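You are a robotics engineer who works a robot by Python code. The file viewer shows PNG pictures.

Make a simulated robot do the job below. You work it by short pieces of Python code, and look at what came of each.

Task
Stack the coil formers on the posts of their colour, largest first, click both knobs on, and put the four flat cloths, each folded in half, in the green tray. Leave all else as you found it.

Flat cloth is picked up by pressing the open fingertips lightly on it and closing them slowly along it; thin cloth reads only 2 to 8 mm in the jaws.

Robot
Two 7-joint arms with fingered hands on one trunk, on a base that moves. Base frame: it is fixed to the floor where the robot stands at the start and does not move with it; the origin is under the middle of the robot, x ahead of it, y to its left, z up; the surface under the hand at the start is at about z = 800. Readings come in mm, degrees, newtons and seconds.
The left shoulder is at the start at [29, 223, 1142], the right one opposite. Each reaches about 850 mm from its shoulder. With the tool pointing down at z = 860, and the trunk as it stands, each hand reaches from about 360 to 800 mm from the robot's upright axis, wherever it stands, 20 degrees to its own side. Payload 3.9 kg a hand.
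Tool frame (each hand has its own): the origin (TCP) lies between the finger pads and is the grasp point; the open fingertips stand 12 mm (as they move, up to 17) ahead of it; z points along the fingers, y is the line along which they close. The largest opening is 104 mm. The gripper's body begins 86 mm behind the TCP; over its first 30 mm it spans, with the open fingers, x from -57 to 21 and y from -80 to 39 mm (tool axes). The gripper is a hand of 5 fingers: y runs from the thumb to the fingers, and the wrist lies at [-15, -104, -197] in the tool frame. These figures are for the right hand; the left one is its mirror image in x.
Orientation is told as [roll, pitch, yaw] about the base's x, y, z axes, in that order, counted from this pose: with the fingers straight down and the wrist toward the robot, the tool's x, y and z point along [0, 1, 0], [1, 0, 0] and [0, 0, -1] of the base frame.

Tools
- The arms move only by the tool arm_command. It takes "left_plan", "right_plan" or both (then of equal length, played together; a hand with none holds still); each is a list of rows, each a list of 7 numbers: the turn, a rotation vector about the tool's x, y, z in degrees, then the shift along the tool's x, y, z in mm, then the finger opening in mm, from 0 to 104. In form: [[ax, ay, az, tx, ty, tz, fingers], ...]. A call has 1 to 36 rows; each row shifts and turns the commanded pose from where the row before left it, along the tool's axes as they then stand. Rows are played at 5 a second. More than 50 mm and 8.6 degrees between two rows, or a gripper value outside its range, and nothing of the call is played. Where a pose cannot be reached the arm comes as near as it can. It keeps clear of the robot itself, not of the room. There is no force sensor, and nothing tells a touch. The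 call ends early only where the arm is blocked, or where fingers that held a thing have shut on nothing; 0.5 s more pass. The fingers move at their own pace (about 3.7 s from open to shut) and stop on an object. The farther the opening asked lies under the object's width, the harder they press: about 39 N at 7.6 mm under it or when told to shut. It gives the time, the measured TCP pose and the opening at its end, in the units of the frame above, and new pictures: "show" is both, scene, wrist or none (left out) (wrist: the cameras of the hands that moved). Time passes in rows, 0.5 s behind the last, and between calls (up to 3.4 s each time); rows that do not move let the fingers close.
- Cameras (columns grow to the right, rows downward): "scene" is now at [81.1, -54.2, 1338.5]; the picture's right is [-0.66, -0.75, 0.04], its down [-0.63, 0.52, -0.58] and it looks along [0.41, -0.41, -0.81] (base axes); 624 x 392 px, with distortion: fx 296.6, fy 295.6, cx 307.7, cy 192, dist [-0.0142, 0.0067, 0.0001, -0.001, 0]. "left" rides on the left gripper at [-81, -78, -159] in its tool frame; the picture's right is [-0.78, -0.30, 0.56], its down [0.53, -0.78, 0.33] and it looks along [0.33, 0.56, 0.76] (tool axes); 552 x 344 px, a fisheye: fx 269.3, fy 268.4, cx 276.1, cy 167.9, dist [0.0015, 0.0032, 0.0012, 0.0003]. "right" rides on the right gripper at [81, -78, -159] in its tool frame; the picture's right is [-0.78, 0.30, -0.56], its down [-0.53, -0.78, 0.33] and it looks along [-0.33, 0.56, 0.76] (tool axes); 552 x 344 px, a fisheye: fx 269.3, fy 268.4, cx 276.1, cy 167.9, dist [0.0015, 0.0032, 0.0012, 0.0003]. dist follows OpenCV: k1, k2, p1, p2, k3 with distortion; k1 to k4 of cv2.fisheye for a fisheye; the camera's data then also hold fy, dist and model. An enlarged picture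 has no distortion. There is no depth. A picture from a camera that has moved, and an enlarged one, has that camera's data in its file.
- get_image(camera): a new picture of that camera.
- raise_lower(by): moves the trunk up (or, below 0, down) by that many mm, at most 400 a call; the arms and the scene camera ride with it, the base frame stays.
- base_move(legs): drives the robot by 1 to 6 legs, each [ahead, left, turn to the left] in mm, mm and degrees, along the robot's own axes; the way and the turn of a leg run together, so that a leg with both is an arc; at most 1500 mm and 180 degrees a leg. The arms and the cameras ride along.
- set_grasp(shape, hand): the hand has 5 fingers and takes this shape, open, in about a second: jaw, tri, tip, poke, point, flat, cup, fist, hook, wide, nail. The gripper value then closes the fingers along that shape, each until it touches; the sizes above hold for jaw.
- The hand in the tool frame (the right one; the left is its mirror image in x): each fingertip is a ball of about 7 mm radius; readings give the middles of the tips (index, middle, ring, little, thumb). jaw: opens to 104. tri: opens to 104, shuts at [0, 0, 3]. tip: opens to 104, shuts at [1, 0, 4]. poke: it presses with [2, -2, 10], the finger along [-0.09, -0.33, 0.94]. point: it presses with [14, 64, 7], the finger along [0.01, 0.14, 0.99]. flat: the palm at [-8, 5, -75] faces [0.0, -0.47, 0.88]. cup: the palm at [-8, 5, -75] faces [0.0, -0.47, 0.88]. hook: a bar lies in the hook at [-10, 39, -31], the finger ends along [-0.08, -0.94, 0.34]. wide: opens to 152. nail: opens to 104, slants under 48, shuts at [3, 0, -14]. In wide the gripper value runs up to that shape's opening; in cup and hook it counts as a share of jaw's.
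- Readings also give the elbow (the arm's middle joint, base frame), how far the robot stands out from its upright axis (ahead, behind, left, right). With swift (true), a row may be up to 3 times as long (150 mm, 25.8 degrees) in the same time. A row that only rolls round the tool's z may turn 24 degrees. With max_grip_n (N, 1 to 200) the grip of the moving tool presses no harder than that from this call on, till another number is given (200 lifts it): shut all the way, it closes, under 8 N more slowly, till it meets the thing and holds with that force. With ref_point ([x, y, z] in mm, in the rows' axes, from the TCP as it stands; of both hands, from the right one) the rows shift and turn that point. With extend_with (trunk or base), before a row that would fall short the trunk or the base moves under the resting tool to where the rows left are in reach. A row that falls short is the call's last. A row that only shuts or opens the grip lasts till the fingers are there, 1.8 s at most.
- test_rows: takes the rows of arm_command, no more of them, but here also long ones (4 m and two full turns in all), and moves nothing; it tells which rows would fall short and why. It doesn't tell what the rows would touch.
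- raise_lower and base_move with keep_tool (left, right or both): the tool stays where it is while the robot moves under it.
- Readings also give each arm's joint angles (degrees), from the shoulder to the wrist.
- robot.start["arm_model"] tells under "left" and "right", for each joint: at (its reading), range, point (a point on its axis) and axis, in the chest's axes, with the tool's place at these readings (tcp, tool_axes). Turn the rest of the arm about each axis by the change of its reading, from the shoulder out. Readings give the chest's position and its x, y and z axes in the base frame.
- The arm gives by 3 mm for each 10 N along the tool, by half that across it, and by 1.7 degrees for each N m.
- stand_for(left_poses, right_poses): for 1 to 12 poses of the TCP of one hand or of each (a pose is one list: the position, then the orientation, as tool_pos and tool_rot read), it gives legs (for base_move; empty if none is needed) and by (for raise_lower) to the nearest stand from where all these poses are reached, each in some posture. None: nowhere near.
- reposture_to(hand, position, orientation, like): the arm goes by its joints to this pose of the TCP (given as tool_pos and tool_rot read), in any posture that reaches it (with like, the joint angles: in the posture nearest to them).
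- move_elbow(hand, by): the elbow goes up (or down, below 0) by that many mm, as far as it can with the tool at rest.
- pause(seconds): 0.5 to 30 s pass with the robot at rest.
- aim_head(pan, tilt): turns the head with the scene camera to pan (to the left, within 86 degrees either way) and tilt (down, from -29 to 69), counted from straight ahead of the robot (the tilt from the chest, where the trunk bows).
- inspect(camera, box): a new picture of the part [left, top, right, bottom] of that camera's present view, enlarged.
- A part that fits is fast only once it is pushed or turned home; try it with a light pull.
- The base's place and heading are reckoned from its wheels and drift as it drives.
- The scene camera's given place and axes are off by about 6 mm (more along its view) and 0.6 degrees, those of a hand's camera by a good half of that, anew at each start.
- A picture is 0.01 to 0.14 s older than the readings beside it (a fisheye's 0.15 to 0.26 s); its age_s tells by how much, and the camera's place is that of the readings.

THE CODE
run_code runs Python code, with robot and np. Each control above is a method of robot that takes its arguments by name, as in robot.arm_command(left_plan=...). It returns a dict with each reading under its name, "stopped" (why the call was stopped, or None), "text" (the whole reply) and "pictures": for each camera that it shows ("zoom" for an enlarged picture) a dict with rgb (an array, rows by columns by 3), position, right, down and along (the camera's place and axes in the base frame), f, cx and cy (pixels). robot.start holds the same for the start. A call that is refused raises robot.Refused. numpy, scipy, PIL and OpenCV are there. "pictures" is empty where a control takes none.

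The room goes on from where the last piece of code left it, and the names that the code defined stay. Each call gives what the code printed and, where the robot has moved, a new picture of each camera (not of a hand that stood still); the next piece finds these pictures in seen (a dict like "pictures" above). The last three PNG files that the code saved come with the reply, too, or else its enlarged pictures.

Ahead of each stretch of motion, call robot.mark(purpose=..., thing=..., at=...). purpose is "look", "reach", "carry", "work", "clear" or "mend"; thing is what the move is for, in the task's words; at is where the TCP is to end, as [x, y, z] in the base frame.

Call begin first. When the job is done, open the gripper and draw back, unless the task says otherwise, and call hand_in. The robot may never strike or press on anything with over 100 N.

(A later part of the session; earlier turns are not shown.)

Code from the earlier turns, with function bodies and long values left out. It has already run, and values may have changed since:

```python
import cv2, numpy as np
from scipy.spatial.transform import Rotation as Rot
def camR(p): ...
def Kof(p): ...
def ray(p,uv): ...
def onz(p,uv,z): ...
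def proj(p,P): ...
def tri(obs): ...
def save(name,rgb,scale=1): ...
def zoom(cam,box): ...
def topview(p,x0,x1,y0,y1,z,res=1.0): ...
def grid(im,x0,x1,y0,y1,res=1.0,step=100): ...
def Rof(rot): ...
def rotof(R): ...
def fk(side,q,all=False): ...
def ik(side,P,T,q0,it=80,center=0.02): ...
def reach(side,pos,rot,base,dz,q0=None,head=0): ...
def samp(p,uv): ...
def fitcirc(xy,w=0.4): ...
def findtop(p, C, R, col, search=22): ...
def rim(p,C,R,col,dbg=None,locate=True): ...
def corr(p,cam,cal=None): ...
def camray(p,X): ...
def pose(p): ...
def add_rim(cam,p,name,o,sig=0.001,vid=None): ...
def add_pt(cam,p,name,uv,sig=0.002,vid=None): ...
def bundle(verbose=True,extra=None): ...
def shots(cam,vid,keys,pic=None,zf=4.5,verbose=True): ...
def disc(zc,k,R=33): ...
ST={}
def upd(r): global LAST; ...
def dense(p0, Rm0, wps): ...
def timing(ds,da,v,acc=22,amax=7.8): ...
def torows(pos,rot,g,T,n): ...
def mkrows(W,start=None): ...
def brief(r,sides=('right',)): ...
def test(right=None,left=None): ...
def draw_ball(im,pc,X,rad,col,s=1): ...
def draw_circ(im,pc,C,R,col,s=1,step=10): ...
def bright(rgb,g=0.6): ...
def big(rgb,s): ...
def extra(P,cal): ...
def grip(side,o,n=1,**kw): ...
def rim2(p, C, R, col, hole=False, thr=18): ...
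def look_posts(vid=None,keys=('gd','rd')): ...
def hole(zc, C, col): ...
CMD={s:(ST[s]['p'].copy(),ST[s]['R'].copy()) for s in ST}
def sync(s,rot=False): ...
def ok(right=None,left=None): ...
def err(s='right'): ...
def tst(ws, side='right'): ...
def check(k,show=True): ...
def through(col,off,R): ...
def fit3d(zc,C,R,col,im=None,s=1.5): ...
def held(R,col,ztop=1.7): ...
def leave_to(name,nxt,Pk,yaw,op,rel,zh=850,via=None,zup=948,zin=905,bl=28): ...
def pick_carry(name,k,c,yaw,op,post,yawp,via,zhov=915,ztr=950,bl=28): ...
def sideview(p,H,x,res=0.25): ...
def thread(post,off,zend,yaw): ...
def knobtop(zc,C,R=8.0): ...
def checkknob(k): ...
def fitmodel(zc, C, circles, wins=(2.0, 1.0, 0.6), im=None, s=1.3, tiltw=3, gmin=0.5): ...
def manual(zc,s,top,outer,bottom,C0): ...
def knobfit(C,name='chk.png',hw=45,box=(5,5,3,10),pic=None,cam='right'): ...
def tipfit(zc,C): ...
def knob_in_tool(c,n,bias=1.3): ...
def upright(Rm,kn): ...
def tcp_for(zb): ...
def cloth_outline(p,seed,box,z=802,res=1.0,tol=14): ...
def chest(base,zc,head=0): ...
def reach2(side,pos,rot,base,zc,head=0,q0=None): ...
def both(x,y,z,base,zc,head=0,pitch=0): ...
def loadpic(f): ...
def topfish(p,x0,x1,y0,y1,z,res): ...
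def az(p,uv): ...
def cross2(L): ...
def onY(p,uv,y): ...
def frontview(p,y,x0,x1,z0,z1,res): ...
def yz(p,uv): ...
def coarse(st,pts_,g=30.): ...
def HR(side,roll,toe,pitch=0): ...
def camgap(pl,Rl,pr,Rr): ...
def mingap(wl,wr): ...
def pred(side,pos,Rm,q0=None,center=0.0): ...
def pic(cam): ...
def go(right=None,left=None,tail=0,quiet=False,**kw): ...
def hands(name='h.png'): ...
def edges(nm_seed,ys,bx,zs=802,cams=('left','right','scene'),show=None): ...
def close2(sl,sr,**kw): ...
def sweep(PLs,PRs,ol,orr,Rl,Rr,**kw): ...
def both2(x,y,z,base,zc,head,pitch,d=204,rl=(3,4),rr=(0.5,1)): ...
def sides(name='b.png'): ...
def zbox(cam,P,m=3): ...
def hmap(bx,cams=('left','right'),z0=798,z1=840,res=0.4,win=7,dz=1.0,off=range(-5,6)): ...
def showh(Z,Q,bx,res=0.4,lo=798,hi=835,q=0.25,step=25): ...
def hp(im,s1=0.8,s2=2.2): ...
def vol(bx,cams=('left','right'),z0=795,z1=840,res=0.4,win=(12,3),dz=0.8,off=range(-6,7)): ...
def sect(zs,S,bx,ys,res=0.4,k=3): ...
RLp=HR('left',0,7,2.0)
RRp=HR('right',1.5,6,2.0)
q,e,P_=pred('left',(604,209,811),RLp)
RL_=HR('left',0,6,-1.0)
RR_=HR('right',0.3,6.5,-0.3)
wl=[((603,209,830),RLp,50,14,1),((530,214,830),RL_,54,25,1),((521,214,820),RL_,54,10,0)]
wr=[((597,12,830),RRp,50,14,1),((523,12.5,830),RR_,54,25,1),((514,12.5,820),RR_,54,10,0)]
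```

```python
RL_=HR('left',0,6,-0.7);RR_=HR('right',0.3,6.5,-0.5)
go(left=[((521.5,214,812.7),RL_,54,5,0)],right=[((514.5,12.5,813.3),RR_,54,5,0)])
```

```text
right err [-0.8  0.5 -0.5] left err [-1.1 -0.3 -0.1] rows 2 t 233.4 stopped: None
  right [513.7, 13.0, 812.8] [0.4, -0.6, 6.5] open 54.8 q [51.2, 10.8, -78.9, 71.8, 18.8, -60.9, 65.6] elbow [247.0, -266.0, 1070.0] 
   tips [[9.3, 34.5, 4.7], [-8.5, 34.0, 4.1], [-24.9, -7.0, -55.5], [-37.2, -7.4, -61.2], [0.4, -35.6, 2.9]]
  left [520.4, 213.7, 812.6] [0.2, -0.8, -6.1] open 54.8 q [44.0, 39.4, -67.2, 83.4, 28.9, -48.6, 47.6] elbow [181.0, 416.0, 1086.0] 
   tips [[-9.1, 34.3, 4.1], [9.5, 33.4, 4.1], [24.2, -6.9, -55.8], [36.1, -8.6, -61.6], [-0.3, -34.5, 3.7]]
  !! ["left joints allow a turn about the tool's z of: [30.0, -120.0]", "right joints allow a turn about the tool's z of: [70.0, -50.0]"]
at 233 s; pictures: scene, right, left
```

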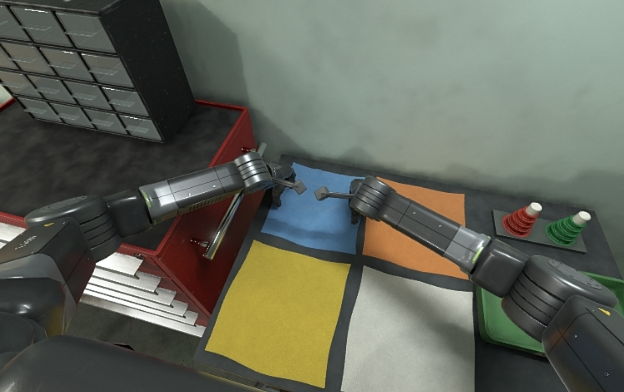

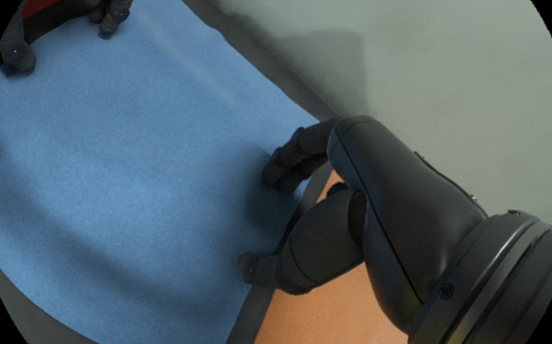

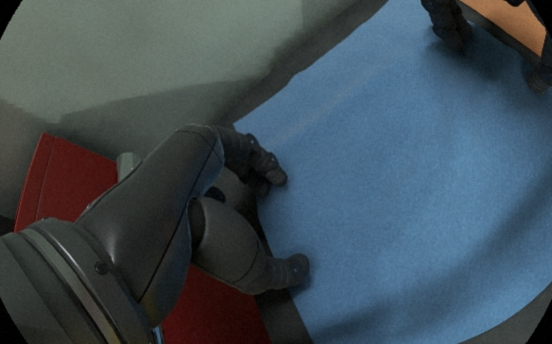

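```python
robot.mark(purpose='work',thing='blue cloth',at=[514,13,813])
def film(n=8):
    fr=[];last=None
    for i in range(n):
        a=robot.get_image(camera='left');b=robot.get_image(camera='right')
        fr.append(np.vstack([bright(np.asarray(a['pictures']['left']['rgb'])[130:310,220:350],.7),bright(np.asarray(b['pictures']['right']['rgb'])[130:310,200:330],.7)]))
        if 'left_fingertips' in b:
            print(b['t'],'L',b['left_opening'],b['left_tool_pos'],[t[1:] for t in np.array(b['left_fingertips'])[[0,1,4]].tolist()],'R',b['right_opening'],b['right_tool_pos'],[t[1:] for t in np.array(b['right_fingertips'])[[0,1,4]].tolist()]);upd(b)
        else: print(b['text'][:80])
    save('f.png',np.hstack(fr),min(2,1900/(130*n)))
r=upd(robot.arm_command(left_plan=[[0,0,0,0,0,0.02,0]],right_plan=[[0,0,0,0,0,0.02,0]],max_grip_n=7));brief(r,['left','right'])
film(7)
edges(None,None,(350,670,-40,290))
sides()
```

```text
t 236.5 stopped: None
  left [521.2, 213.6, 813.6] [0.1, -0.7, -6.1] open 0.0 q [44.2, 39.3, -67.2, 83.1, 29.4, -48.5, 47.2] elbow [181.0, 416.0, 1086.0] 
   tips [[-8.6, -0.2, 2.6], [9.2, 1.9, 4.0], [25.3, -7.1, -60.7], [35.8, -8.5, -67.3], [1.3, -12.3, 4.0]]
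  right [513.0, 13.3, 812.4] [0.4, -0.4, 6.5] open 4.6 q [51.3, 10.7, -78.8, 71.5, 19.0, -60.8, 65.4] elbow [247.0, -265.0, 1070.0] 
   tips [[9.5, 1.1, 3.7], [-8.8, 12.5, 1.9], [-24.4, -6.2, -65.0], [-36.3, -7.2, -70.0], [-0.2, -11.1, 3.5]]
  !! ["left joints allow a turn about the tool's z of: [30.0, -120.0]", "right joints allow a turn about the tool's z of: [70.0, -50.0]"]
taken
taken
taken
taken
taken
taken
taken
at 237 s; pictures: scene, right, left, f.png, a.png, b.png
```

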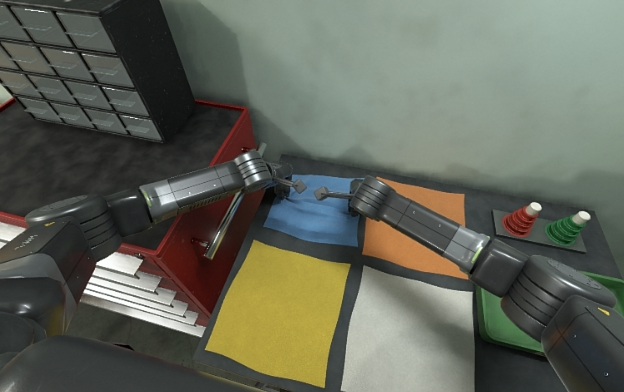

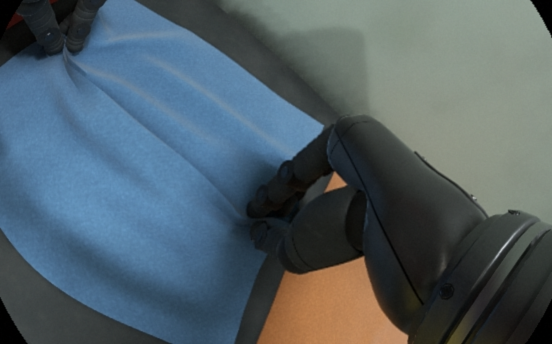

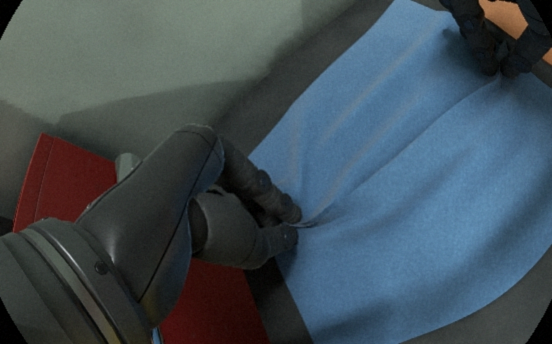

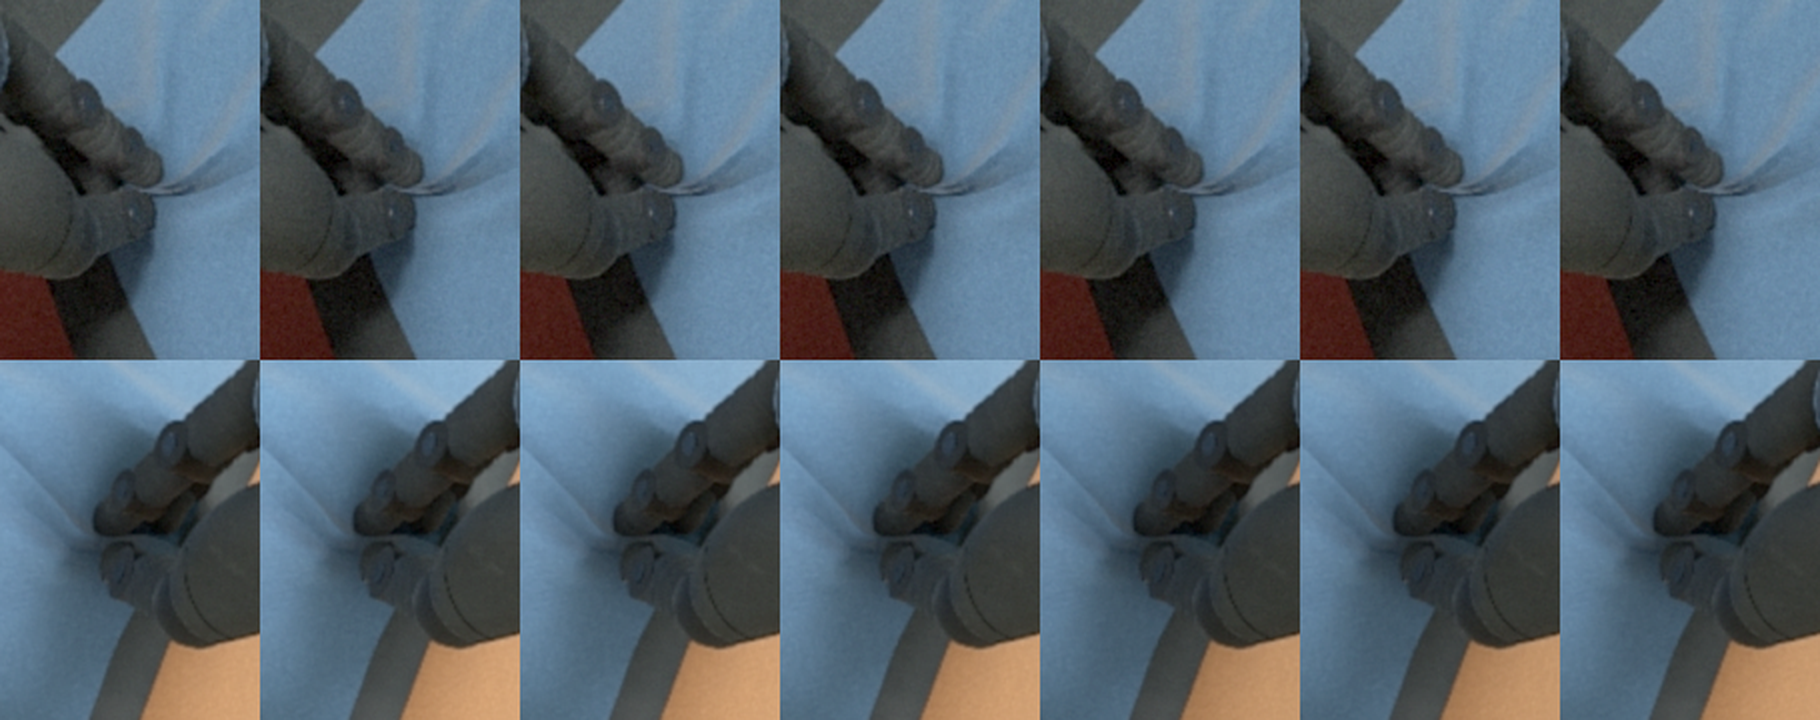

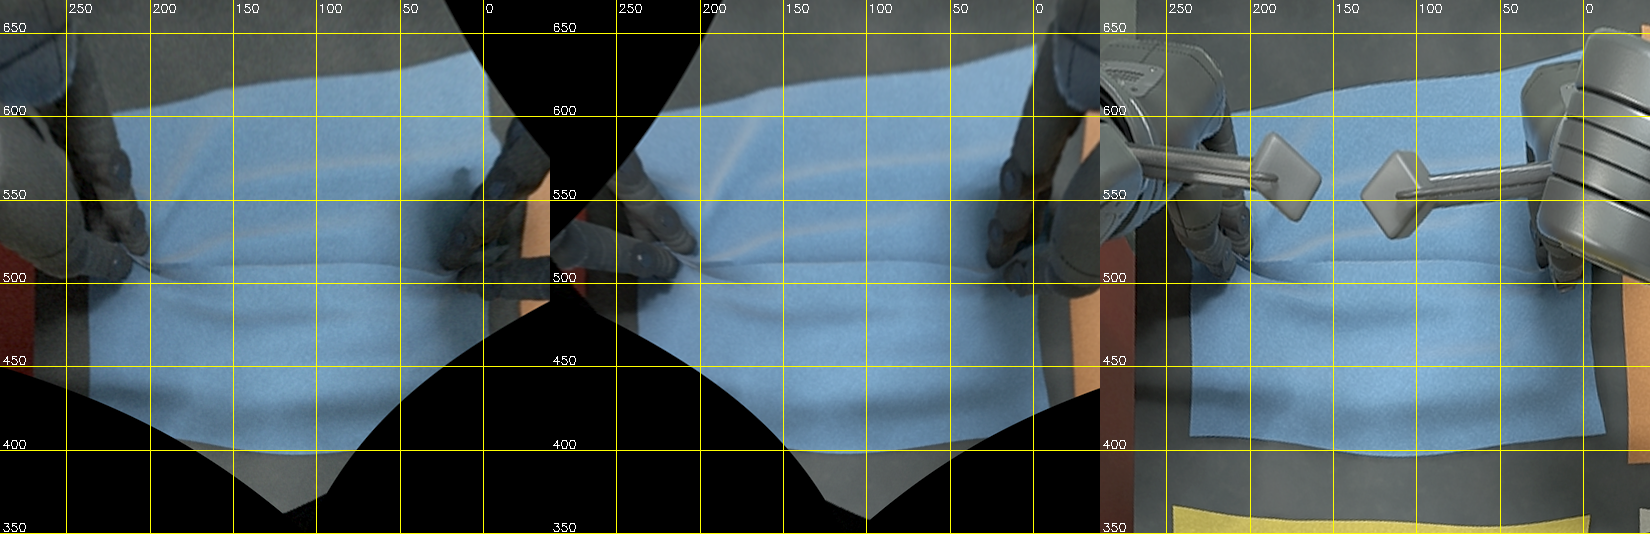

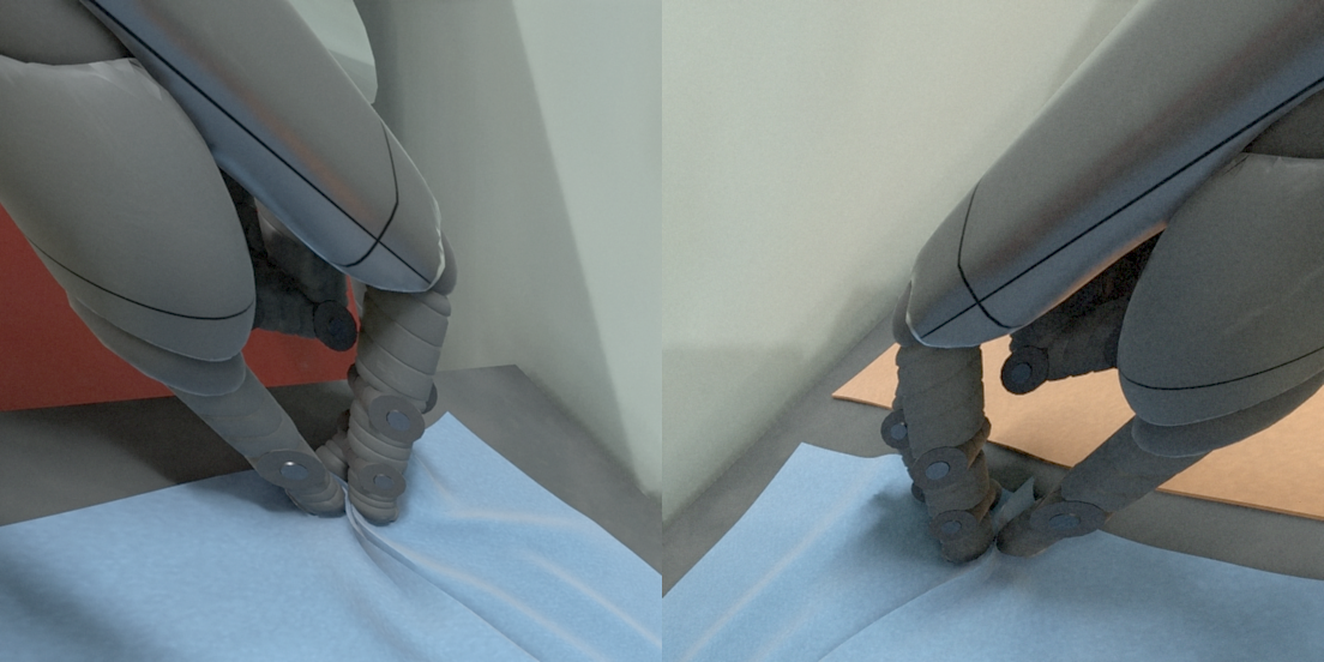

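```python
bx=(470,610,10,215)
zs,S,o=vol(bx,z1=830,win=(9,3));print(o)
ims=sect(zs,S,bx,[192,180,160,120,80,55,42,32],k=3)
save('c.png',np.vstack([np.hstack(ims[i:i+2]) for i in(0,2,4,6)]))
a=zoom('left',[270,190,340,260]);b=zoom('right',[40,10,110,80]);c=zoom('right',[225,185,295,255]);d=zoom('left',[470,35,540,105])
ims=[cv2.resize(bright(x['rgb'],.6),(470,470),interpolation=cv2.INTER_CUBIC) for x in(a,b,c,d)]
save('d.png',np.hstack(ims))
```

```text
2
at 237 s; pictures: c.png, d.png
```

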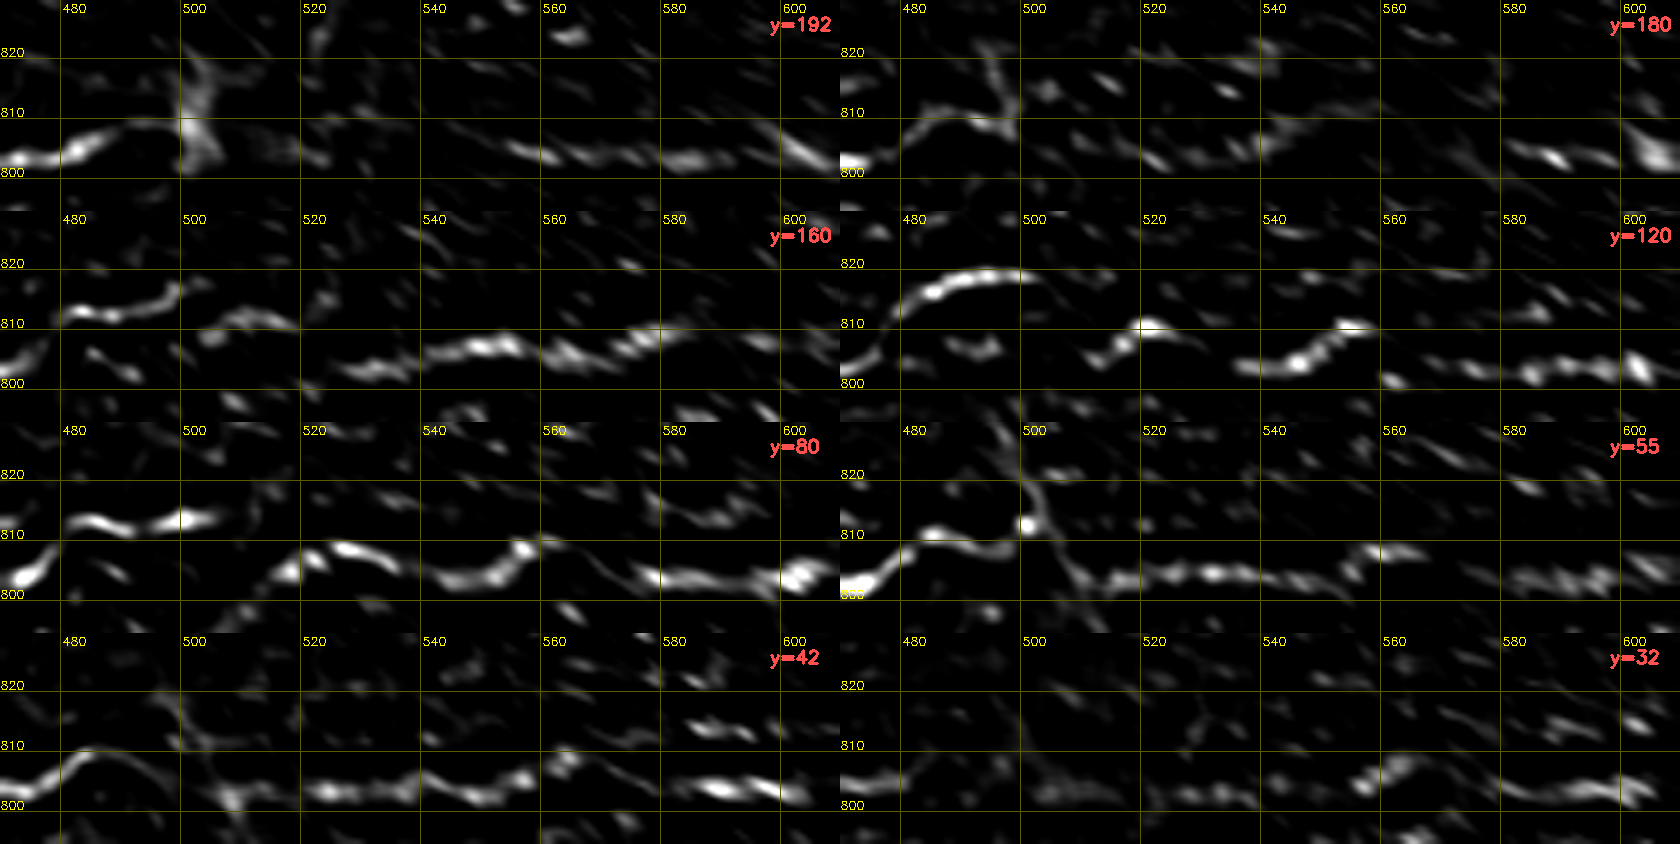

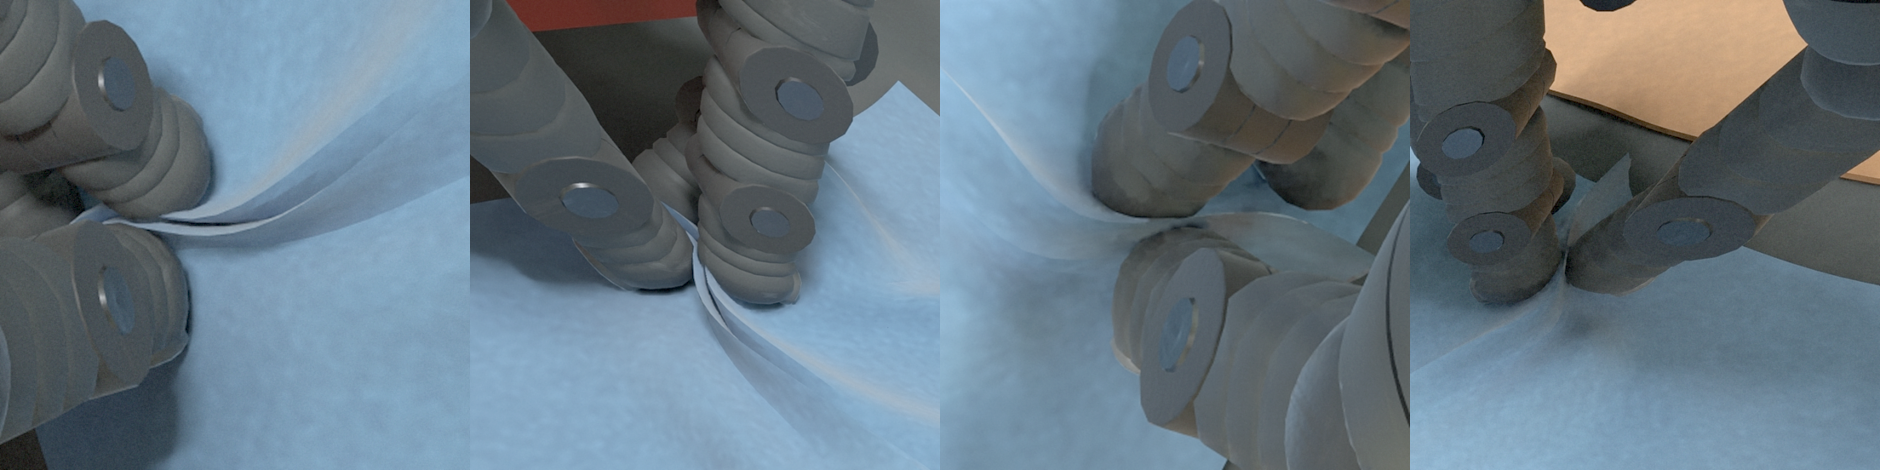

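```python
robot.mark(purpose='mend',thing='blue cloth',at=[527,13,813])
RRp=HR('right',0,6.5,2.2)
pl=CMD['left'][0]
print([round(camgap(pl,RL_,np.array([x,13,813]),RRp)) for x in(527,515,500)])
wr=[((516,12.5,819),RR_,14,3,1),((527,13,819),RRp,36,4,1),((527,13,812.3),RRp,36,4,0)]
go(right=wr)
edges(None,None,(350,670,-40,290))
sides()
```

```text
[53, 51, 53]
right err [0.  0.7 0.6] rows 7 t 238.3 stopped: None
  right [527.0, 13.7, 812.9] [0.3, 1.9, 6.4] open 36.5 q [52.8, 8.5, -77.7, 66.0, 23.3, -59.7, 61.1] elbow [254.0, -252.0, 1076.0] 
   tips [[8.3, 23.8, 3.7], [-8.8, 23.6, 3.2], [-25.0, -7.3, -55.5], [-36.7, -8.0, -61.5], [0.1, -25.9, 3.4]]
  !! ["right joints allow a turn about the tool's z of: [60.0, -80.0]"]
at 238 s; pictures: scene, right, a.png, b.png
```

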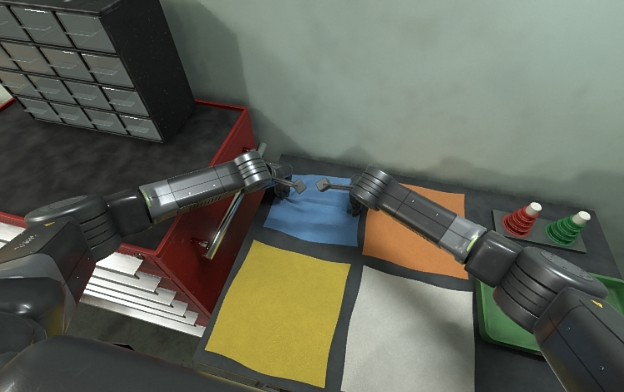

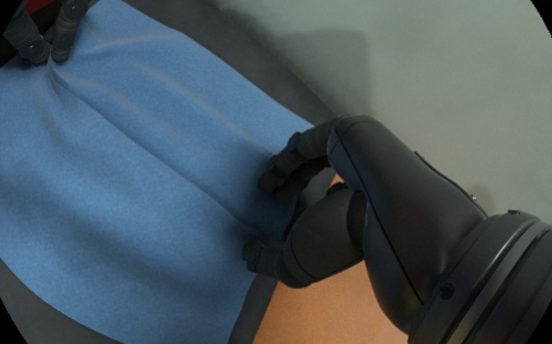

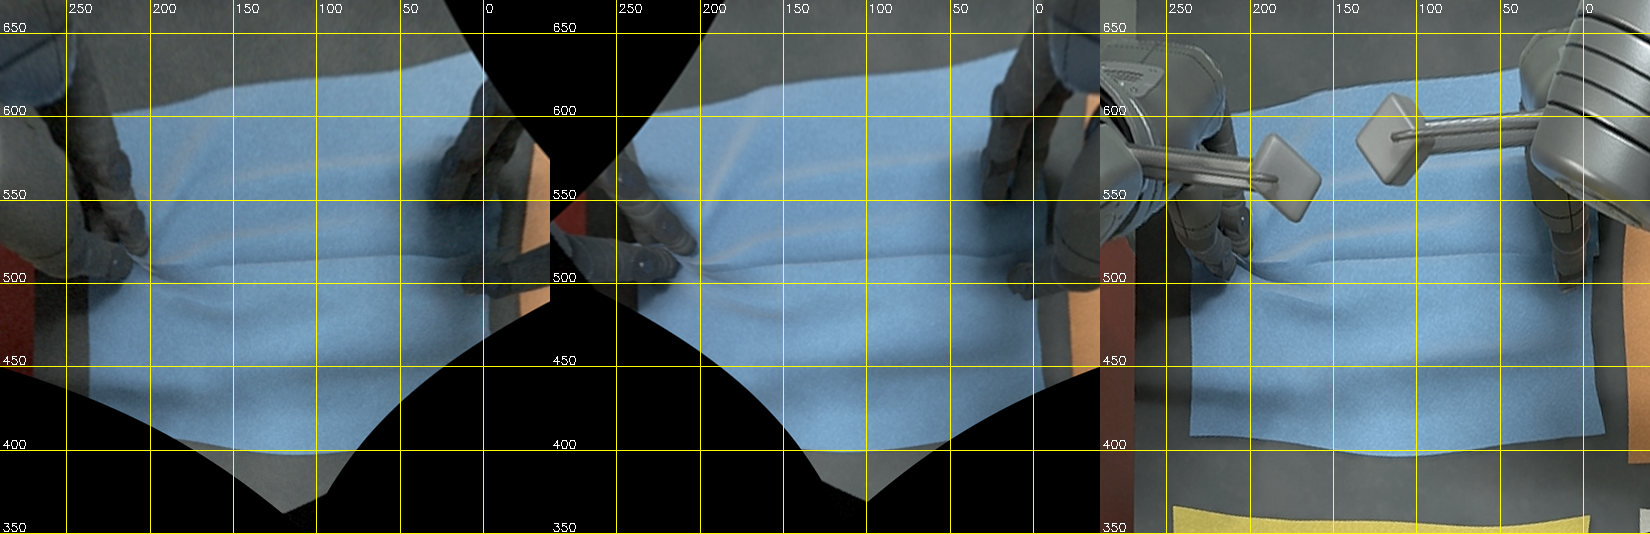

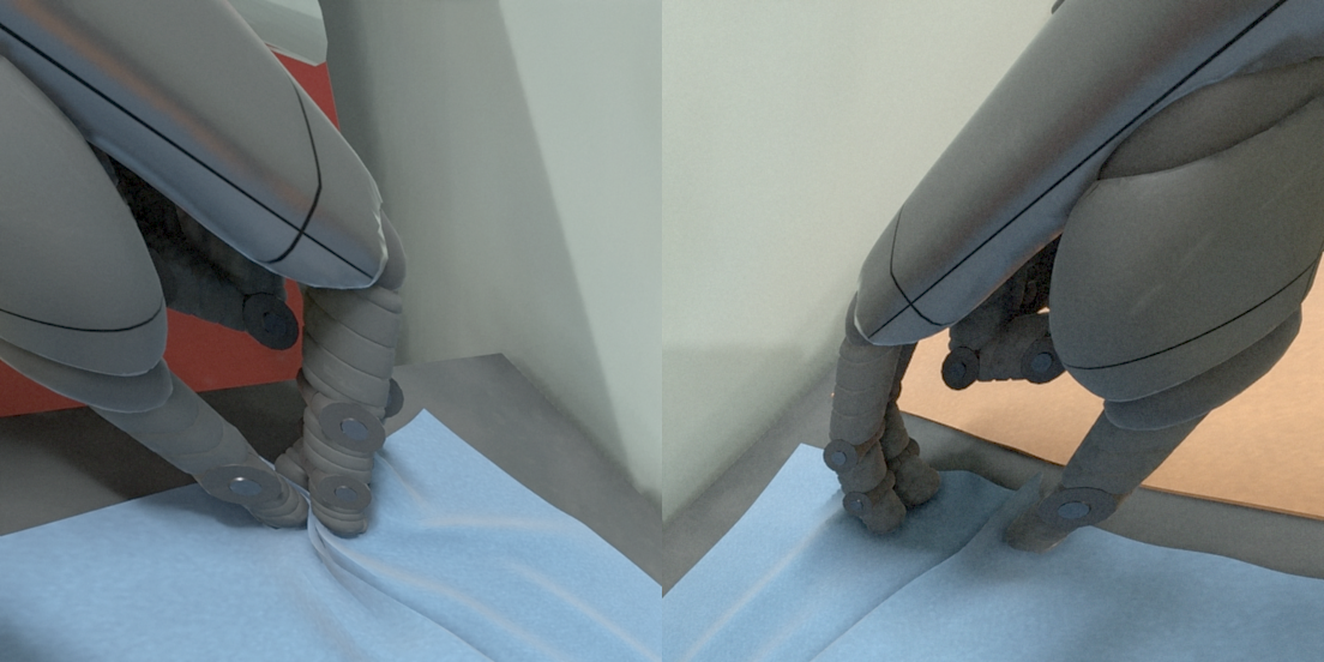

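```python
def sweep1(side,Ps,os_,Rm,**kw):
    p,Rc=CMD[side];rr=[]
    for i,(P_,o) in enumerate(zip(Ps,os_)):
        R2=Rm[i] if isinstance(Rm,list) else Rm
        rr.append([*map(float,np.degrees(Rot.from_matrix(Rc.T@R2).as_rotvec())),*map(float,Rc.T@(np.array(P_)-p)),float(o)]);p,Rc=np.array(P_,float),R2
    CMD[side]=(p,Rc);r=upd(robot.arm_command(**{side+'_plan':rr},**kw));brief(r,[side]);print('err',err(side));return r
os_=[31,26,21,16,11,6,0,0]
Ps=[(527-(36-o)/2,13,812.3) for o in [31,26,21,16,11,6,3,2]]
sweep1('right',Ps,os_,RRp,max_grip_n=12)
edges(None,None,(350,670,-40,290))
sides()
```

```text
t 240.1 stopped: None
  right [510.0, 14.7, 812.5] [0.5, 1.9, 6.5] open 11.8 q [52.4, 10.3, -79.3, 71.0, 22.6, -61.8, 64.1] elbow [251.0, -263.0, 1074.0] 
   tips [[8.4, 9.8, 3.3], [-8.5, 9.9, 2.0], [-25.3, -5.1, -65.5], [-37.4, -5.3, -70.5], [1.3, -3.9, -0.6]]
  !! ["right joints allow a turn about the tool's z of: [70.0, -90.0]"]
err [0.  1.7 0.2]
at 240 s; pictures: scene, right, a.png, b.png
```

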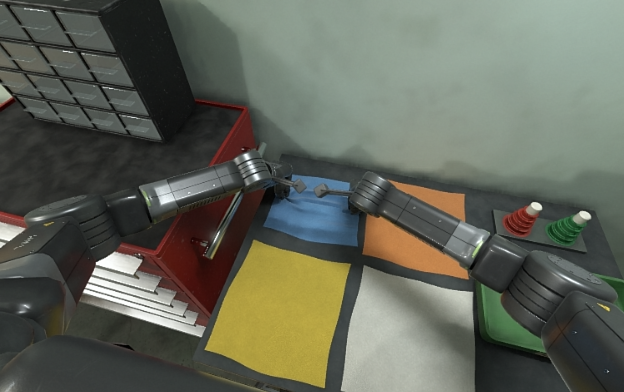

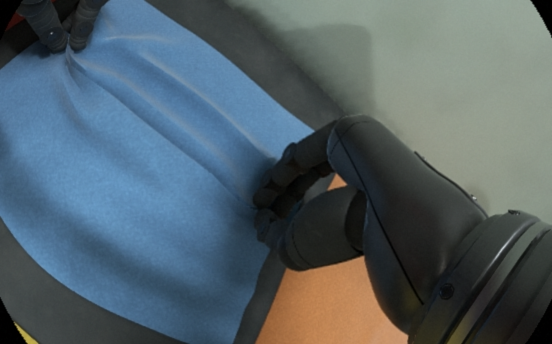

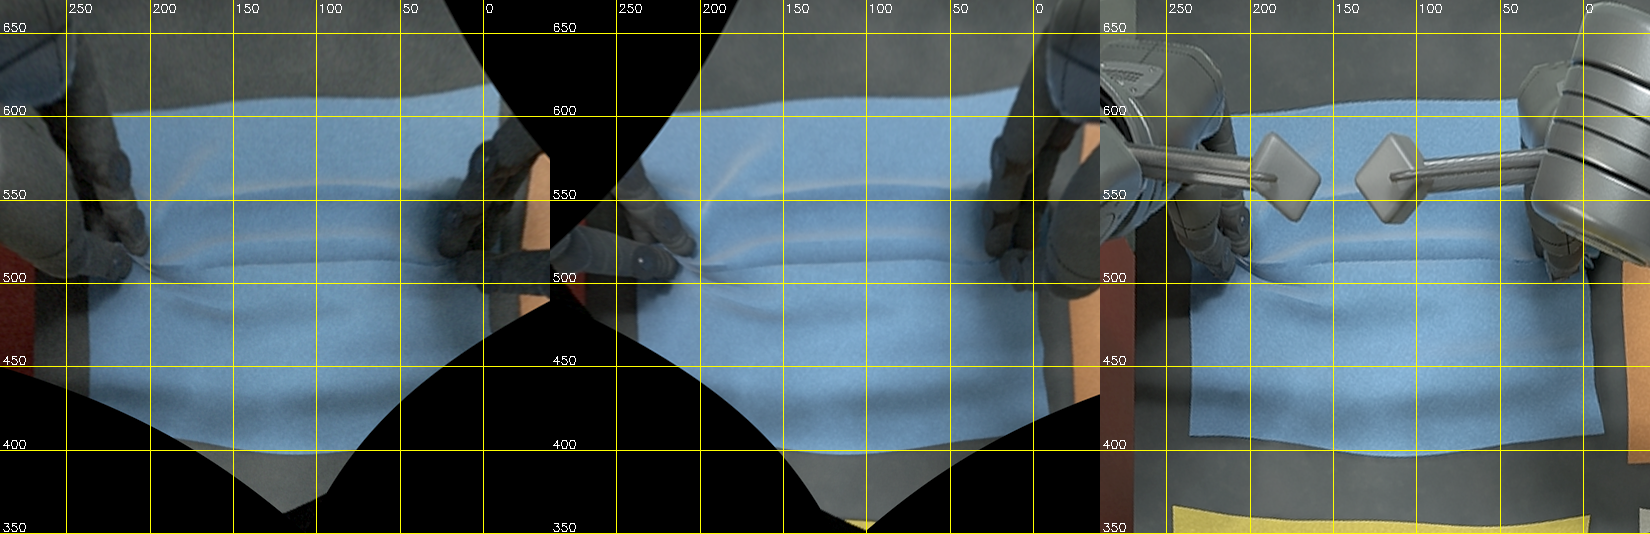

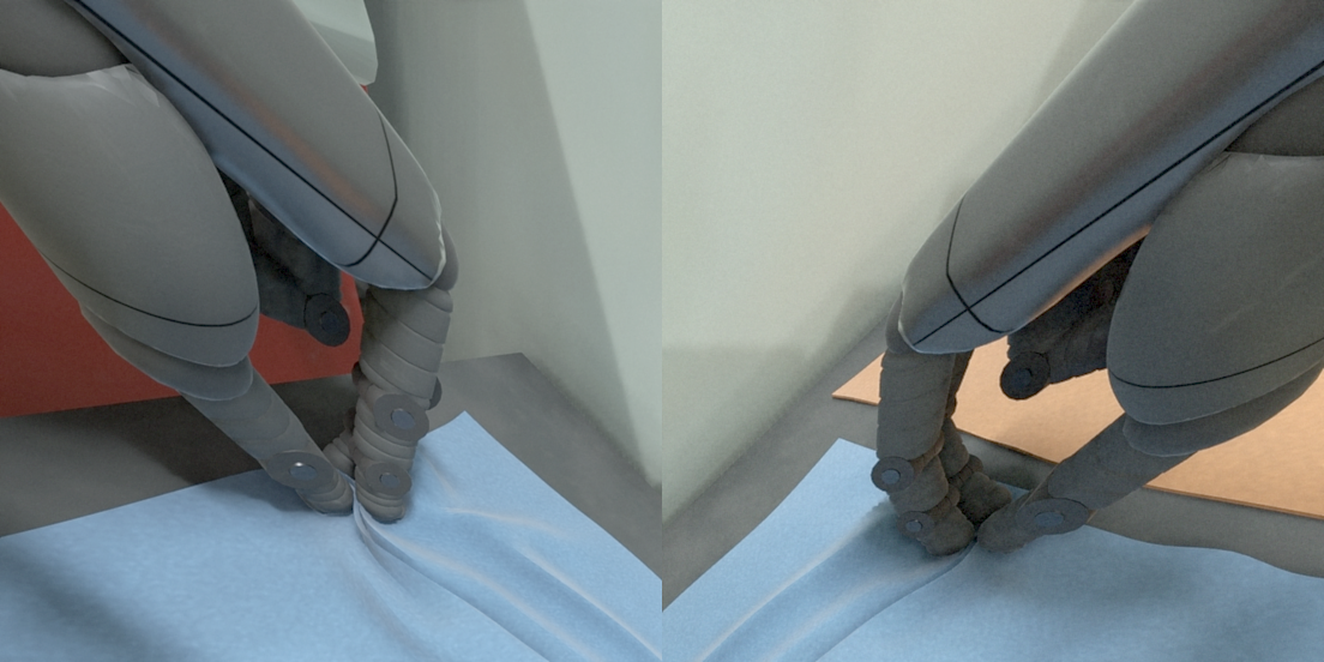

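```python
def pinches(name='d.png'):
    ims=[]
    for cam,s in(('left','left'),('right','left'),('right','right'),('left','right')):
        p=pic(cam);u,v=proj(p,ST[s]['p']+ST[s]['R']@np.array([0,0,4]));u=np.clip(u,36,516);v=np.clip(v,36,308)
        ims.append(cv2.resize(bright(zoom(cam,[u-35,v-35,u+35,v+35])['rgb'],.55),(470,470),interpolation=cv2.INTER_CUBIC))
    save(name,np.hstack(ims))
pinches()
```

```text
at 240 s; pictures: d.png
```

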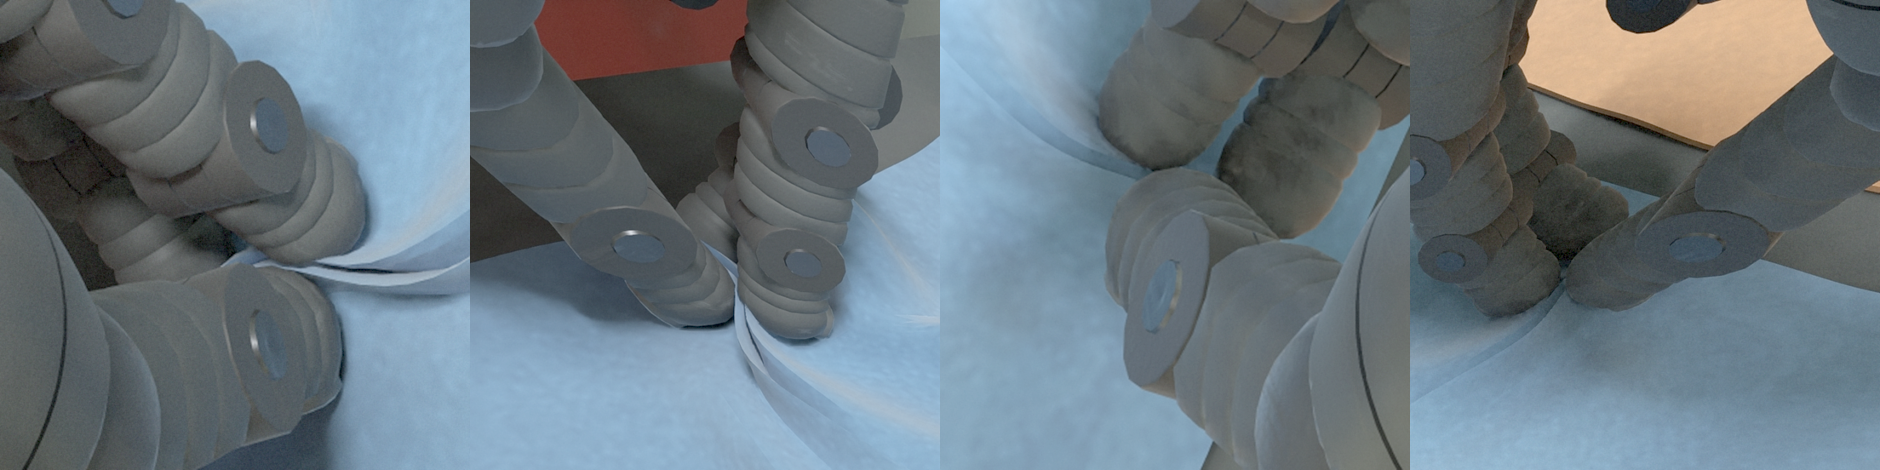

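```python
robot.mark(purpose='carry',thing='blue cloth',at=[511,12,831])
RR_=HR('right',0,6.5,0)
go(left=[((521,214,831),RL_,0,6,0)],right=[((511,12,831),RR_,0,6,0)],max_grip_n=12)
pinches();edges(None,None,(350,670,-40,290))
```

```text
right err [-1.4  0.7 -2.1] left err [-1.3 -0.1 -1.8] rows 4 t 241.4 stopped: None
  right [509.6, 12.7, 828.9] [0.0, 0.2, 6.5] open 7.3 q [52.8, 11.8, -79.0, 75.1, 20.9, -64.2, 65.3] elbow [252.0, -271.0, 1076.0] 
   tips [[7.9, 9.5, 3.4], [-10.0, 6.7, 1.6], [-25.3, -5.1, -65.5], [-37.4, -5.3, -70.5], [0.9, -2.7, 0.0]]
  left [519.7, 213.9, 829.2] [0.1, -0.6, -6.2] open 0.0 q [45.0, 40.6, -66.6, 86.2, 30.4, -51.0, 47.2] elbow [181.0, 422.0, 1091.0] 
   tips [[-9.4, -0.4, 4.0], [7.6, 2.0, 4.6], [24.9, -4.5, -65.2], [37.1, -5.5, -71.1], [0.5, -11.7, 3.6]]
  !! ["left joints allow a turn about the tool's z of: [100.0, -130.0]", "right joints allow a turn about the tool's z of: [70.0, -100.0]"]
at 242 s; pictures: scene, right, left, d.png, a.png
```

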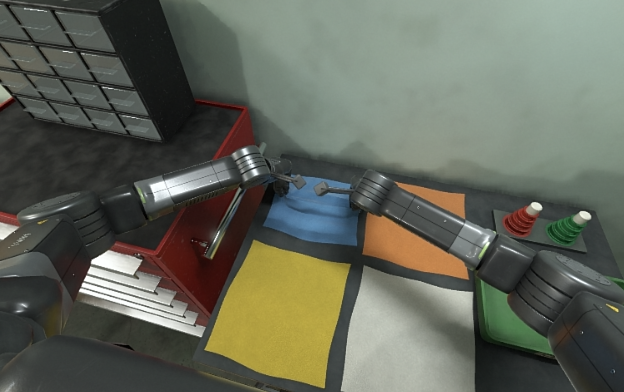

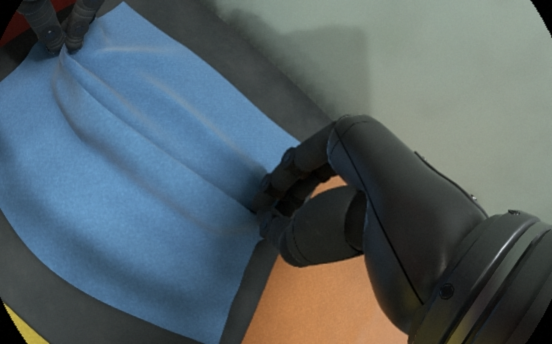

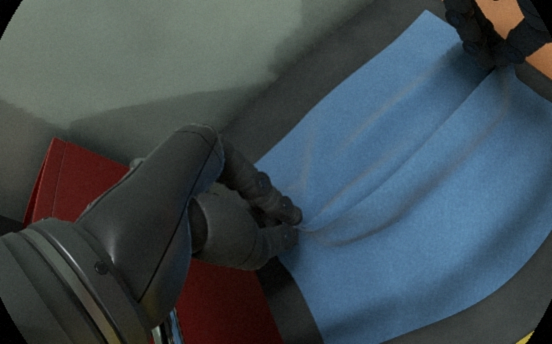

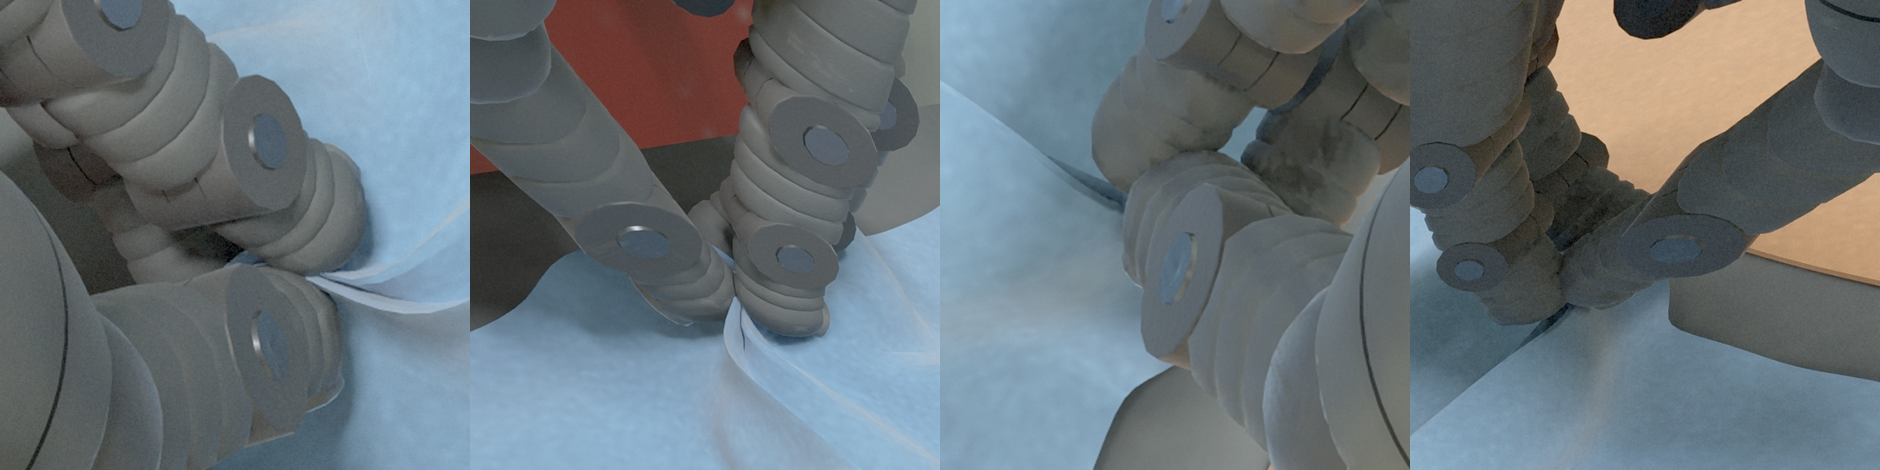

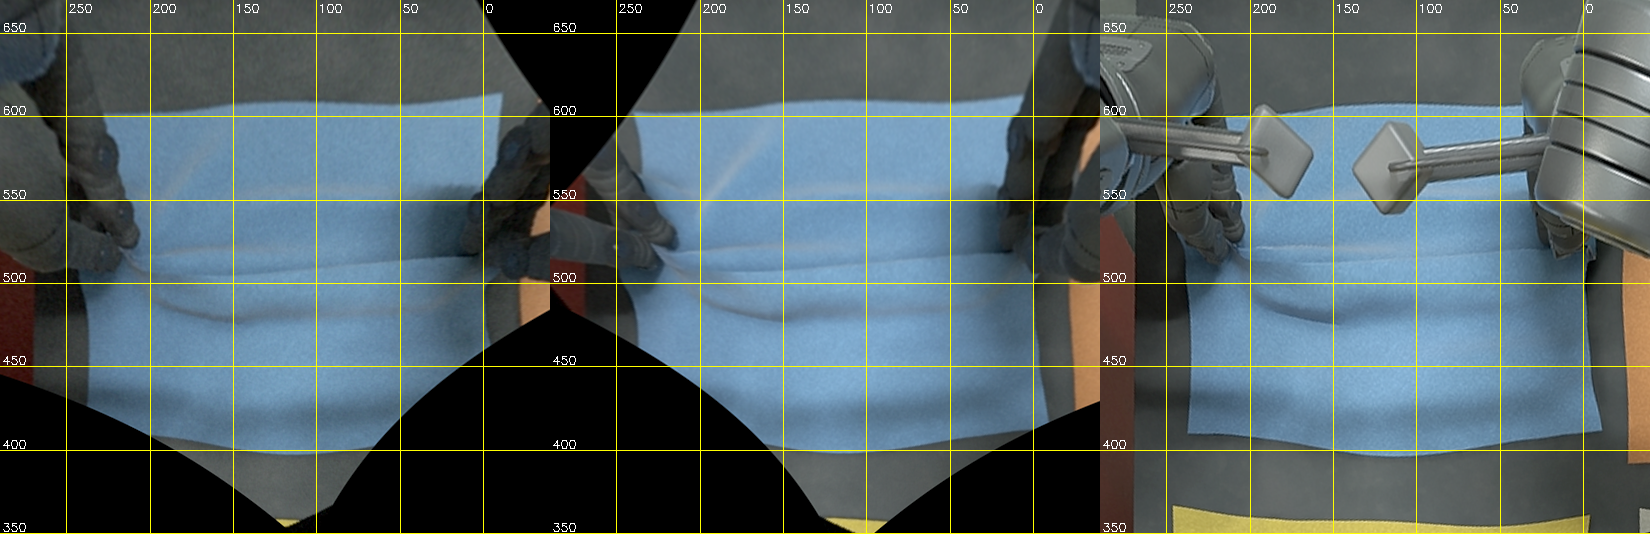

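```python
wl=[((519,213,870),RL_,0,12,1),((495,200,990),RL_,0,22,0)]
wr=[((511,12,870),RR_,0,12,1),((490,-1,990),RR_,0,22,0)]
print(ok(left=wl,right=wr),mingap(wl,wr))
robot.mark(purpose='carry',thing='blue cloth',at=[490,-1,990])
go(left=wl,right=wr,max_grip_n=15)
pinches()
p=pic('scene');save('s.png',bright(p['rgb'],.8),2)
```

```text
True 51.21928228819329
CMD reset right
right err [  19.8   13.2 -141.7] CMD reset left
left err [  23.6   13.4 -141.6] rows 10 t 242.7 stopped: stopped in row 2 (right hand): the held thing left the tool; the commanded pose is now the measured one
  right [509.8, 12.2, 848.3] [0.0, 0.2, 6.4] open 0.0 q [53.9, 12.5, -77.9, 77.9, 22.1, -66.9, 64.7] elbow [255.0, -276.0, 1082.0] 
   tips [[10.4, 1.8, 4.4], [-7.8, 3.0, 5.7], [-25.3, -7.5, -56.3], [-36.2, -7.7, -61.9], [0.4, -5.8, 5.0]]
  left [518.6, 213.4, 848.4] [0.2, -0.6, -6.1] open 0.0 q [46.1, 41.8, -65.9, 89.1, 31.7, -53.7, 47.0] elbow [181.0, 427.0, 1098.0] 
   tips [[-9.0, -2.0, 2.6], [13.2, 1.6, 3.6], [24.9, -4.5, -65.2], [37.1, -5.5, -71.1], [1.6, -9.9, 2.7]]
  !! ["left joints allow a turn about the tool's z of: [110.0, -130.0]", "right joints allow a turn about the tool's z of: [80.0, -100.0]", 'stopped in row 2 (right hand): the held thing left the tool; the commanded pose is now the measured one']
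at 245 s; pictures: scene, right, left, d.png, s.png
```

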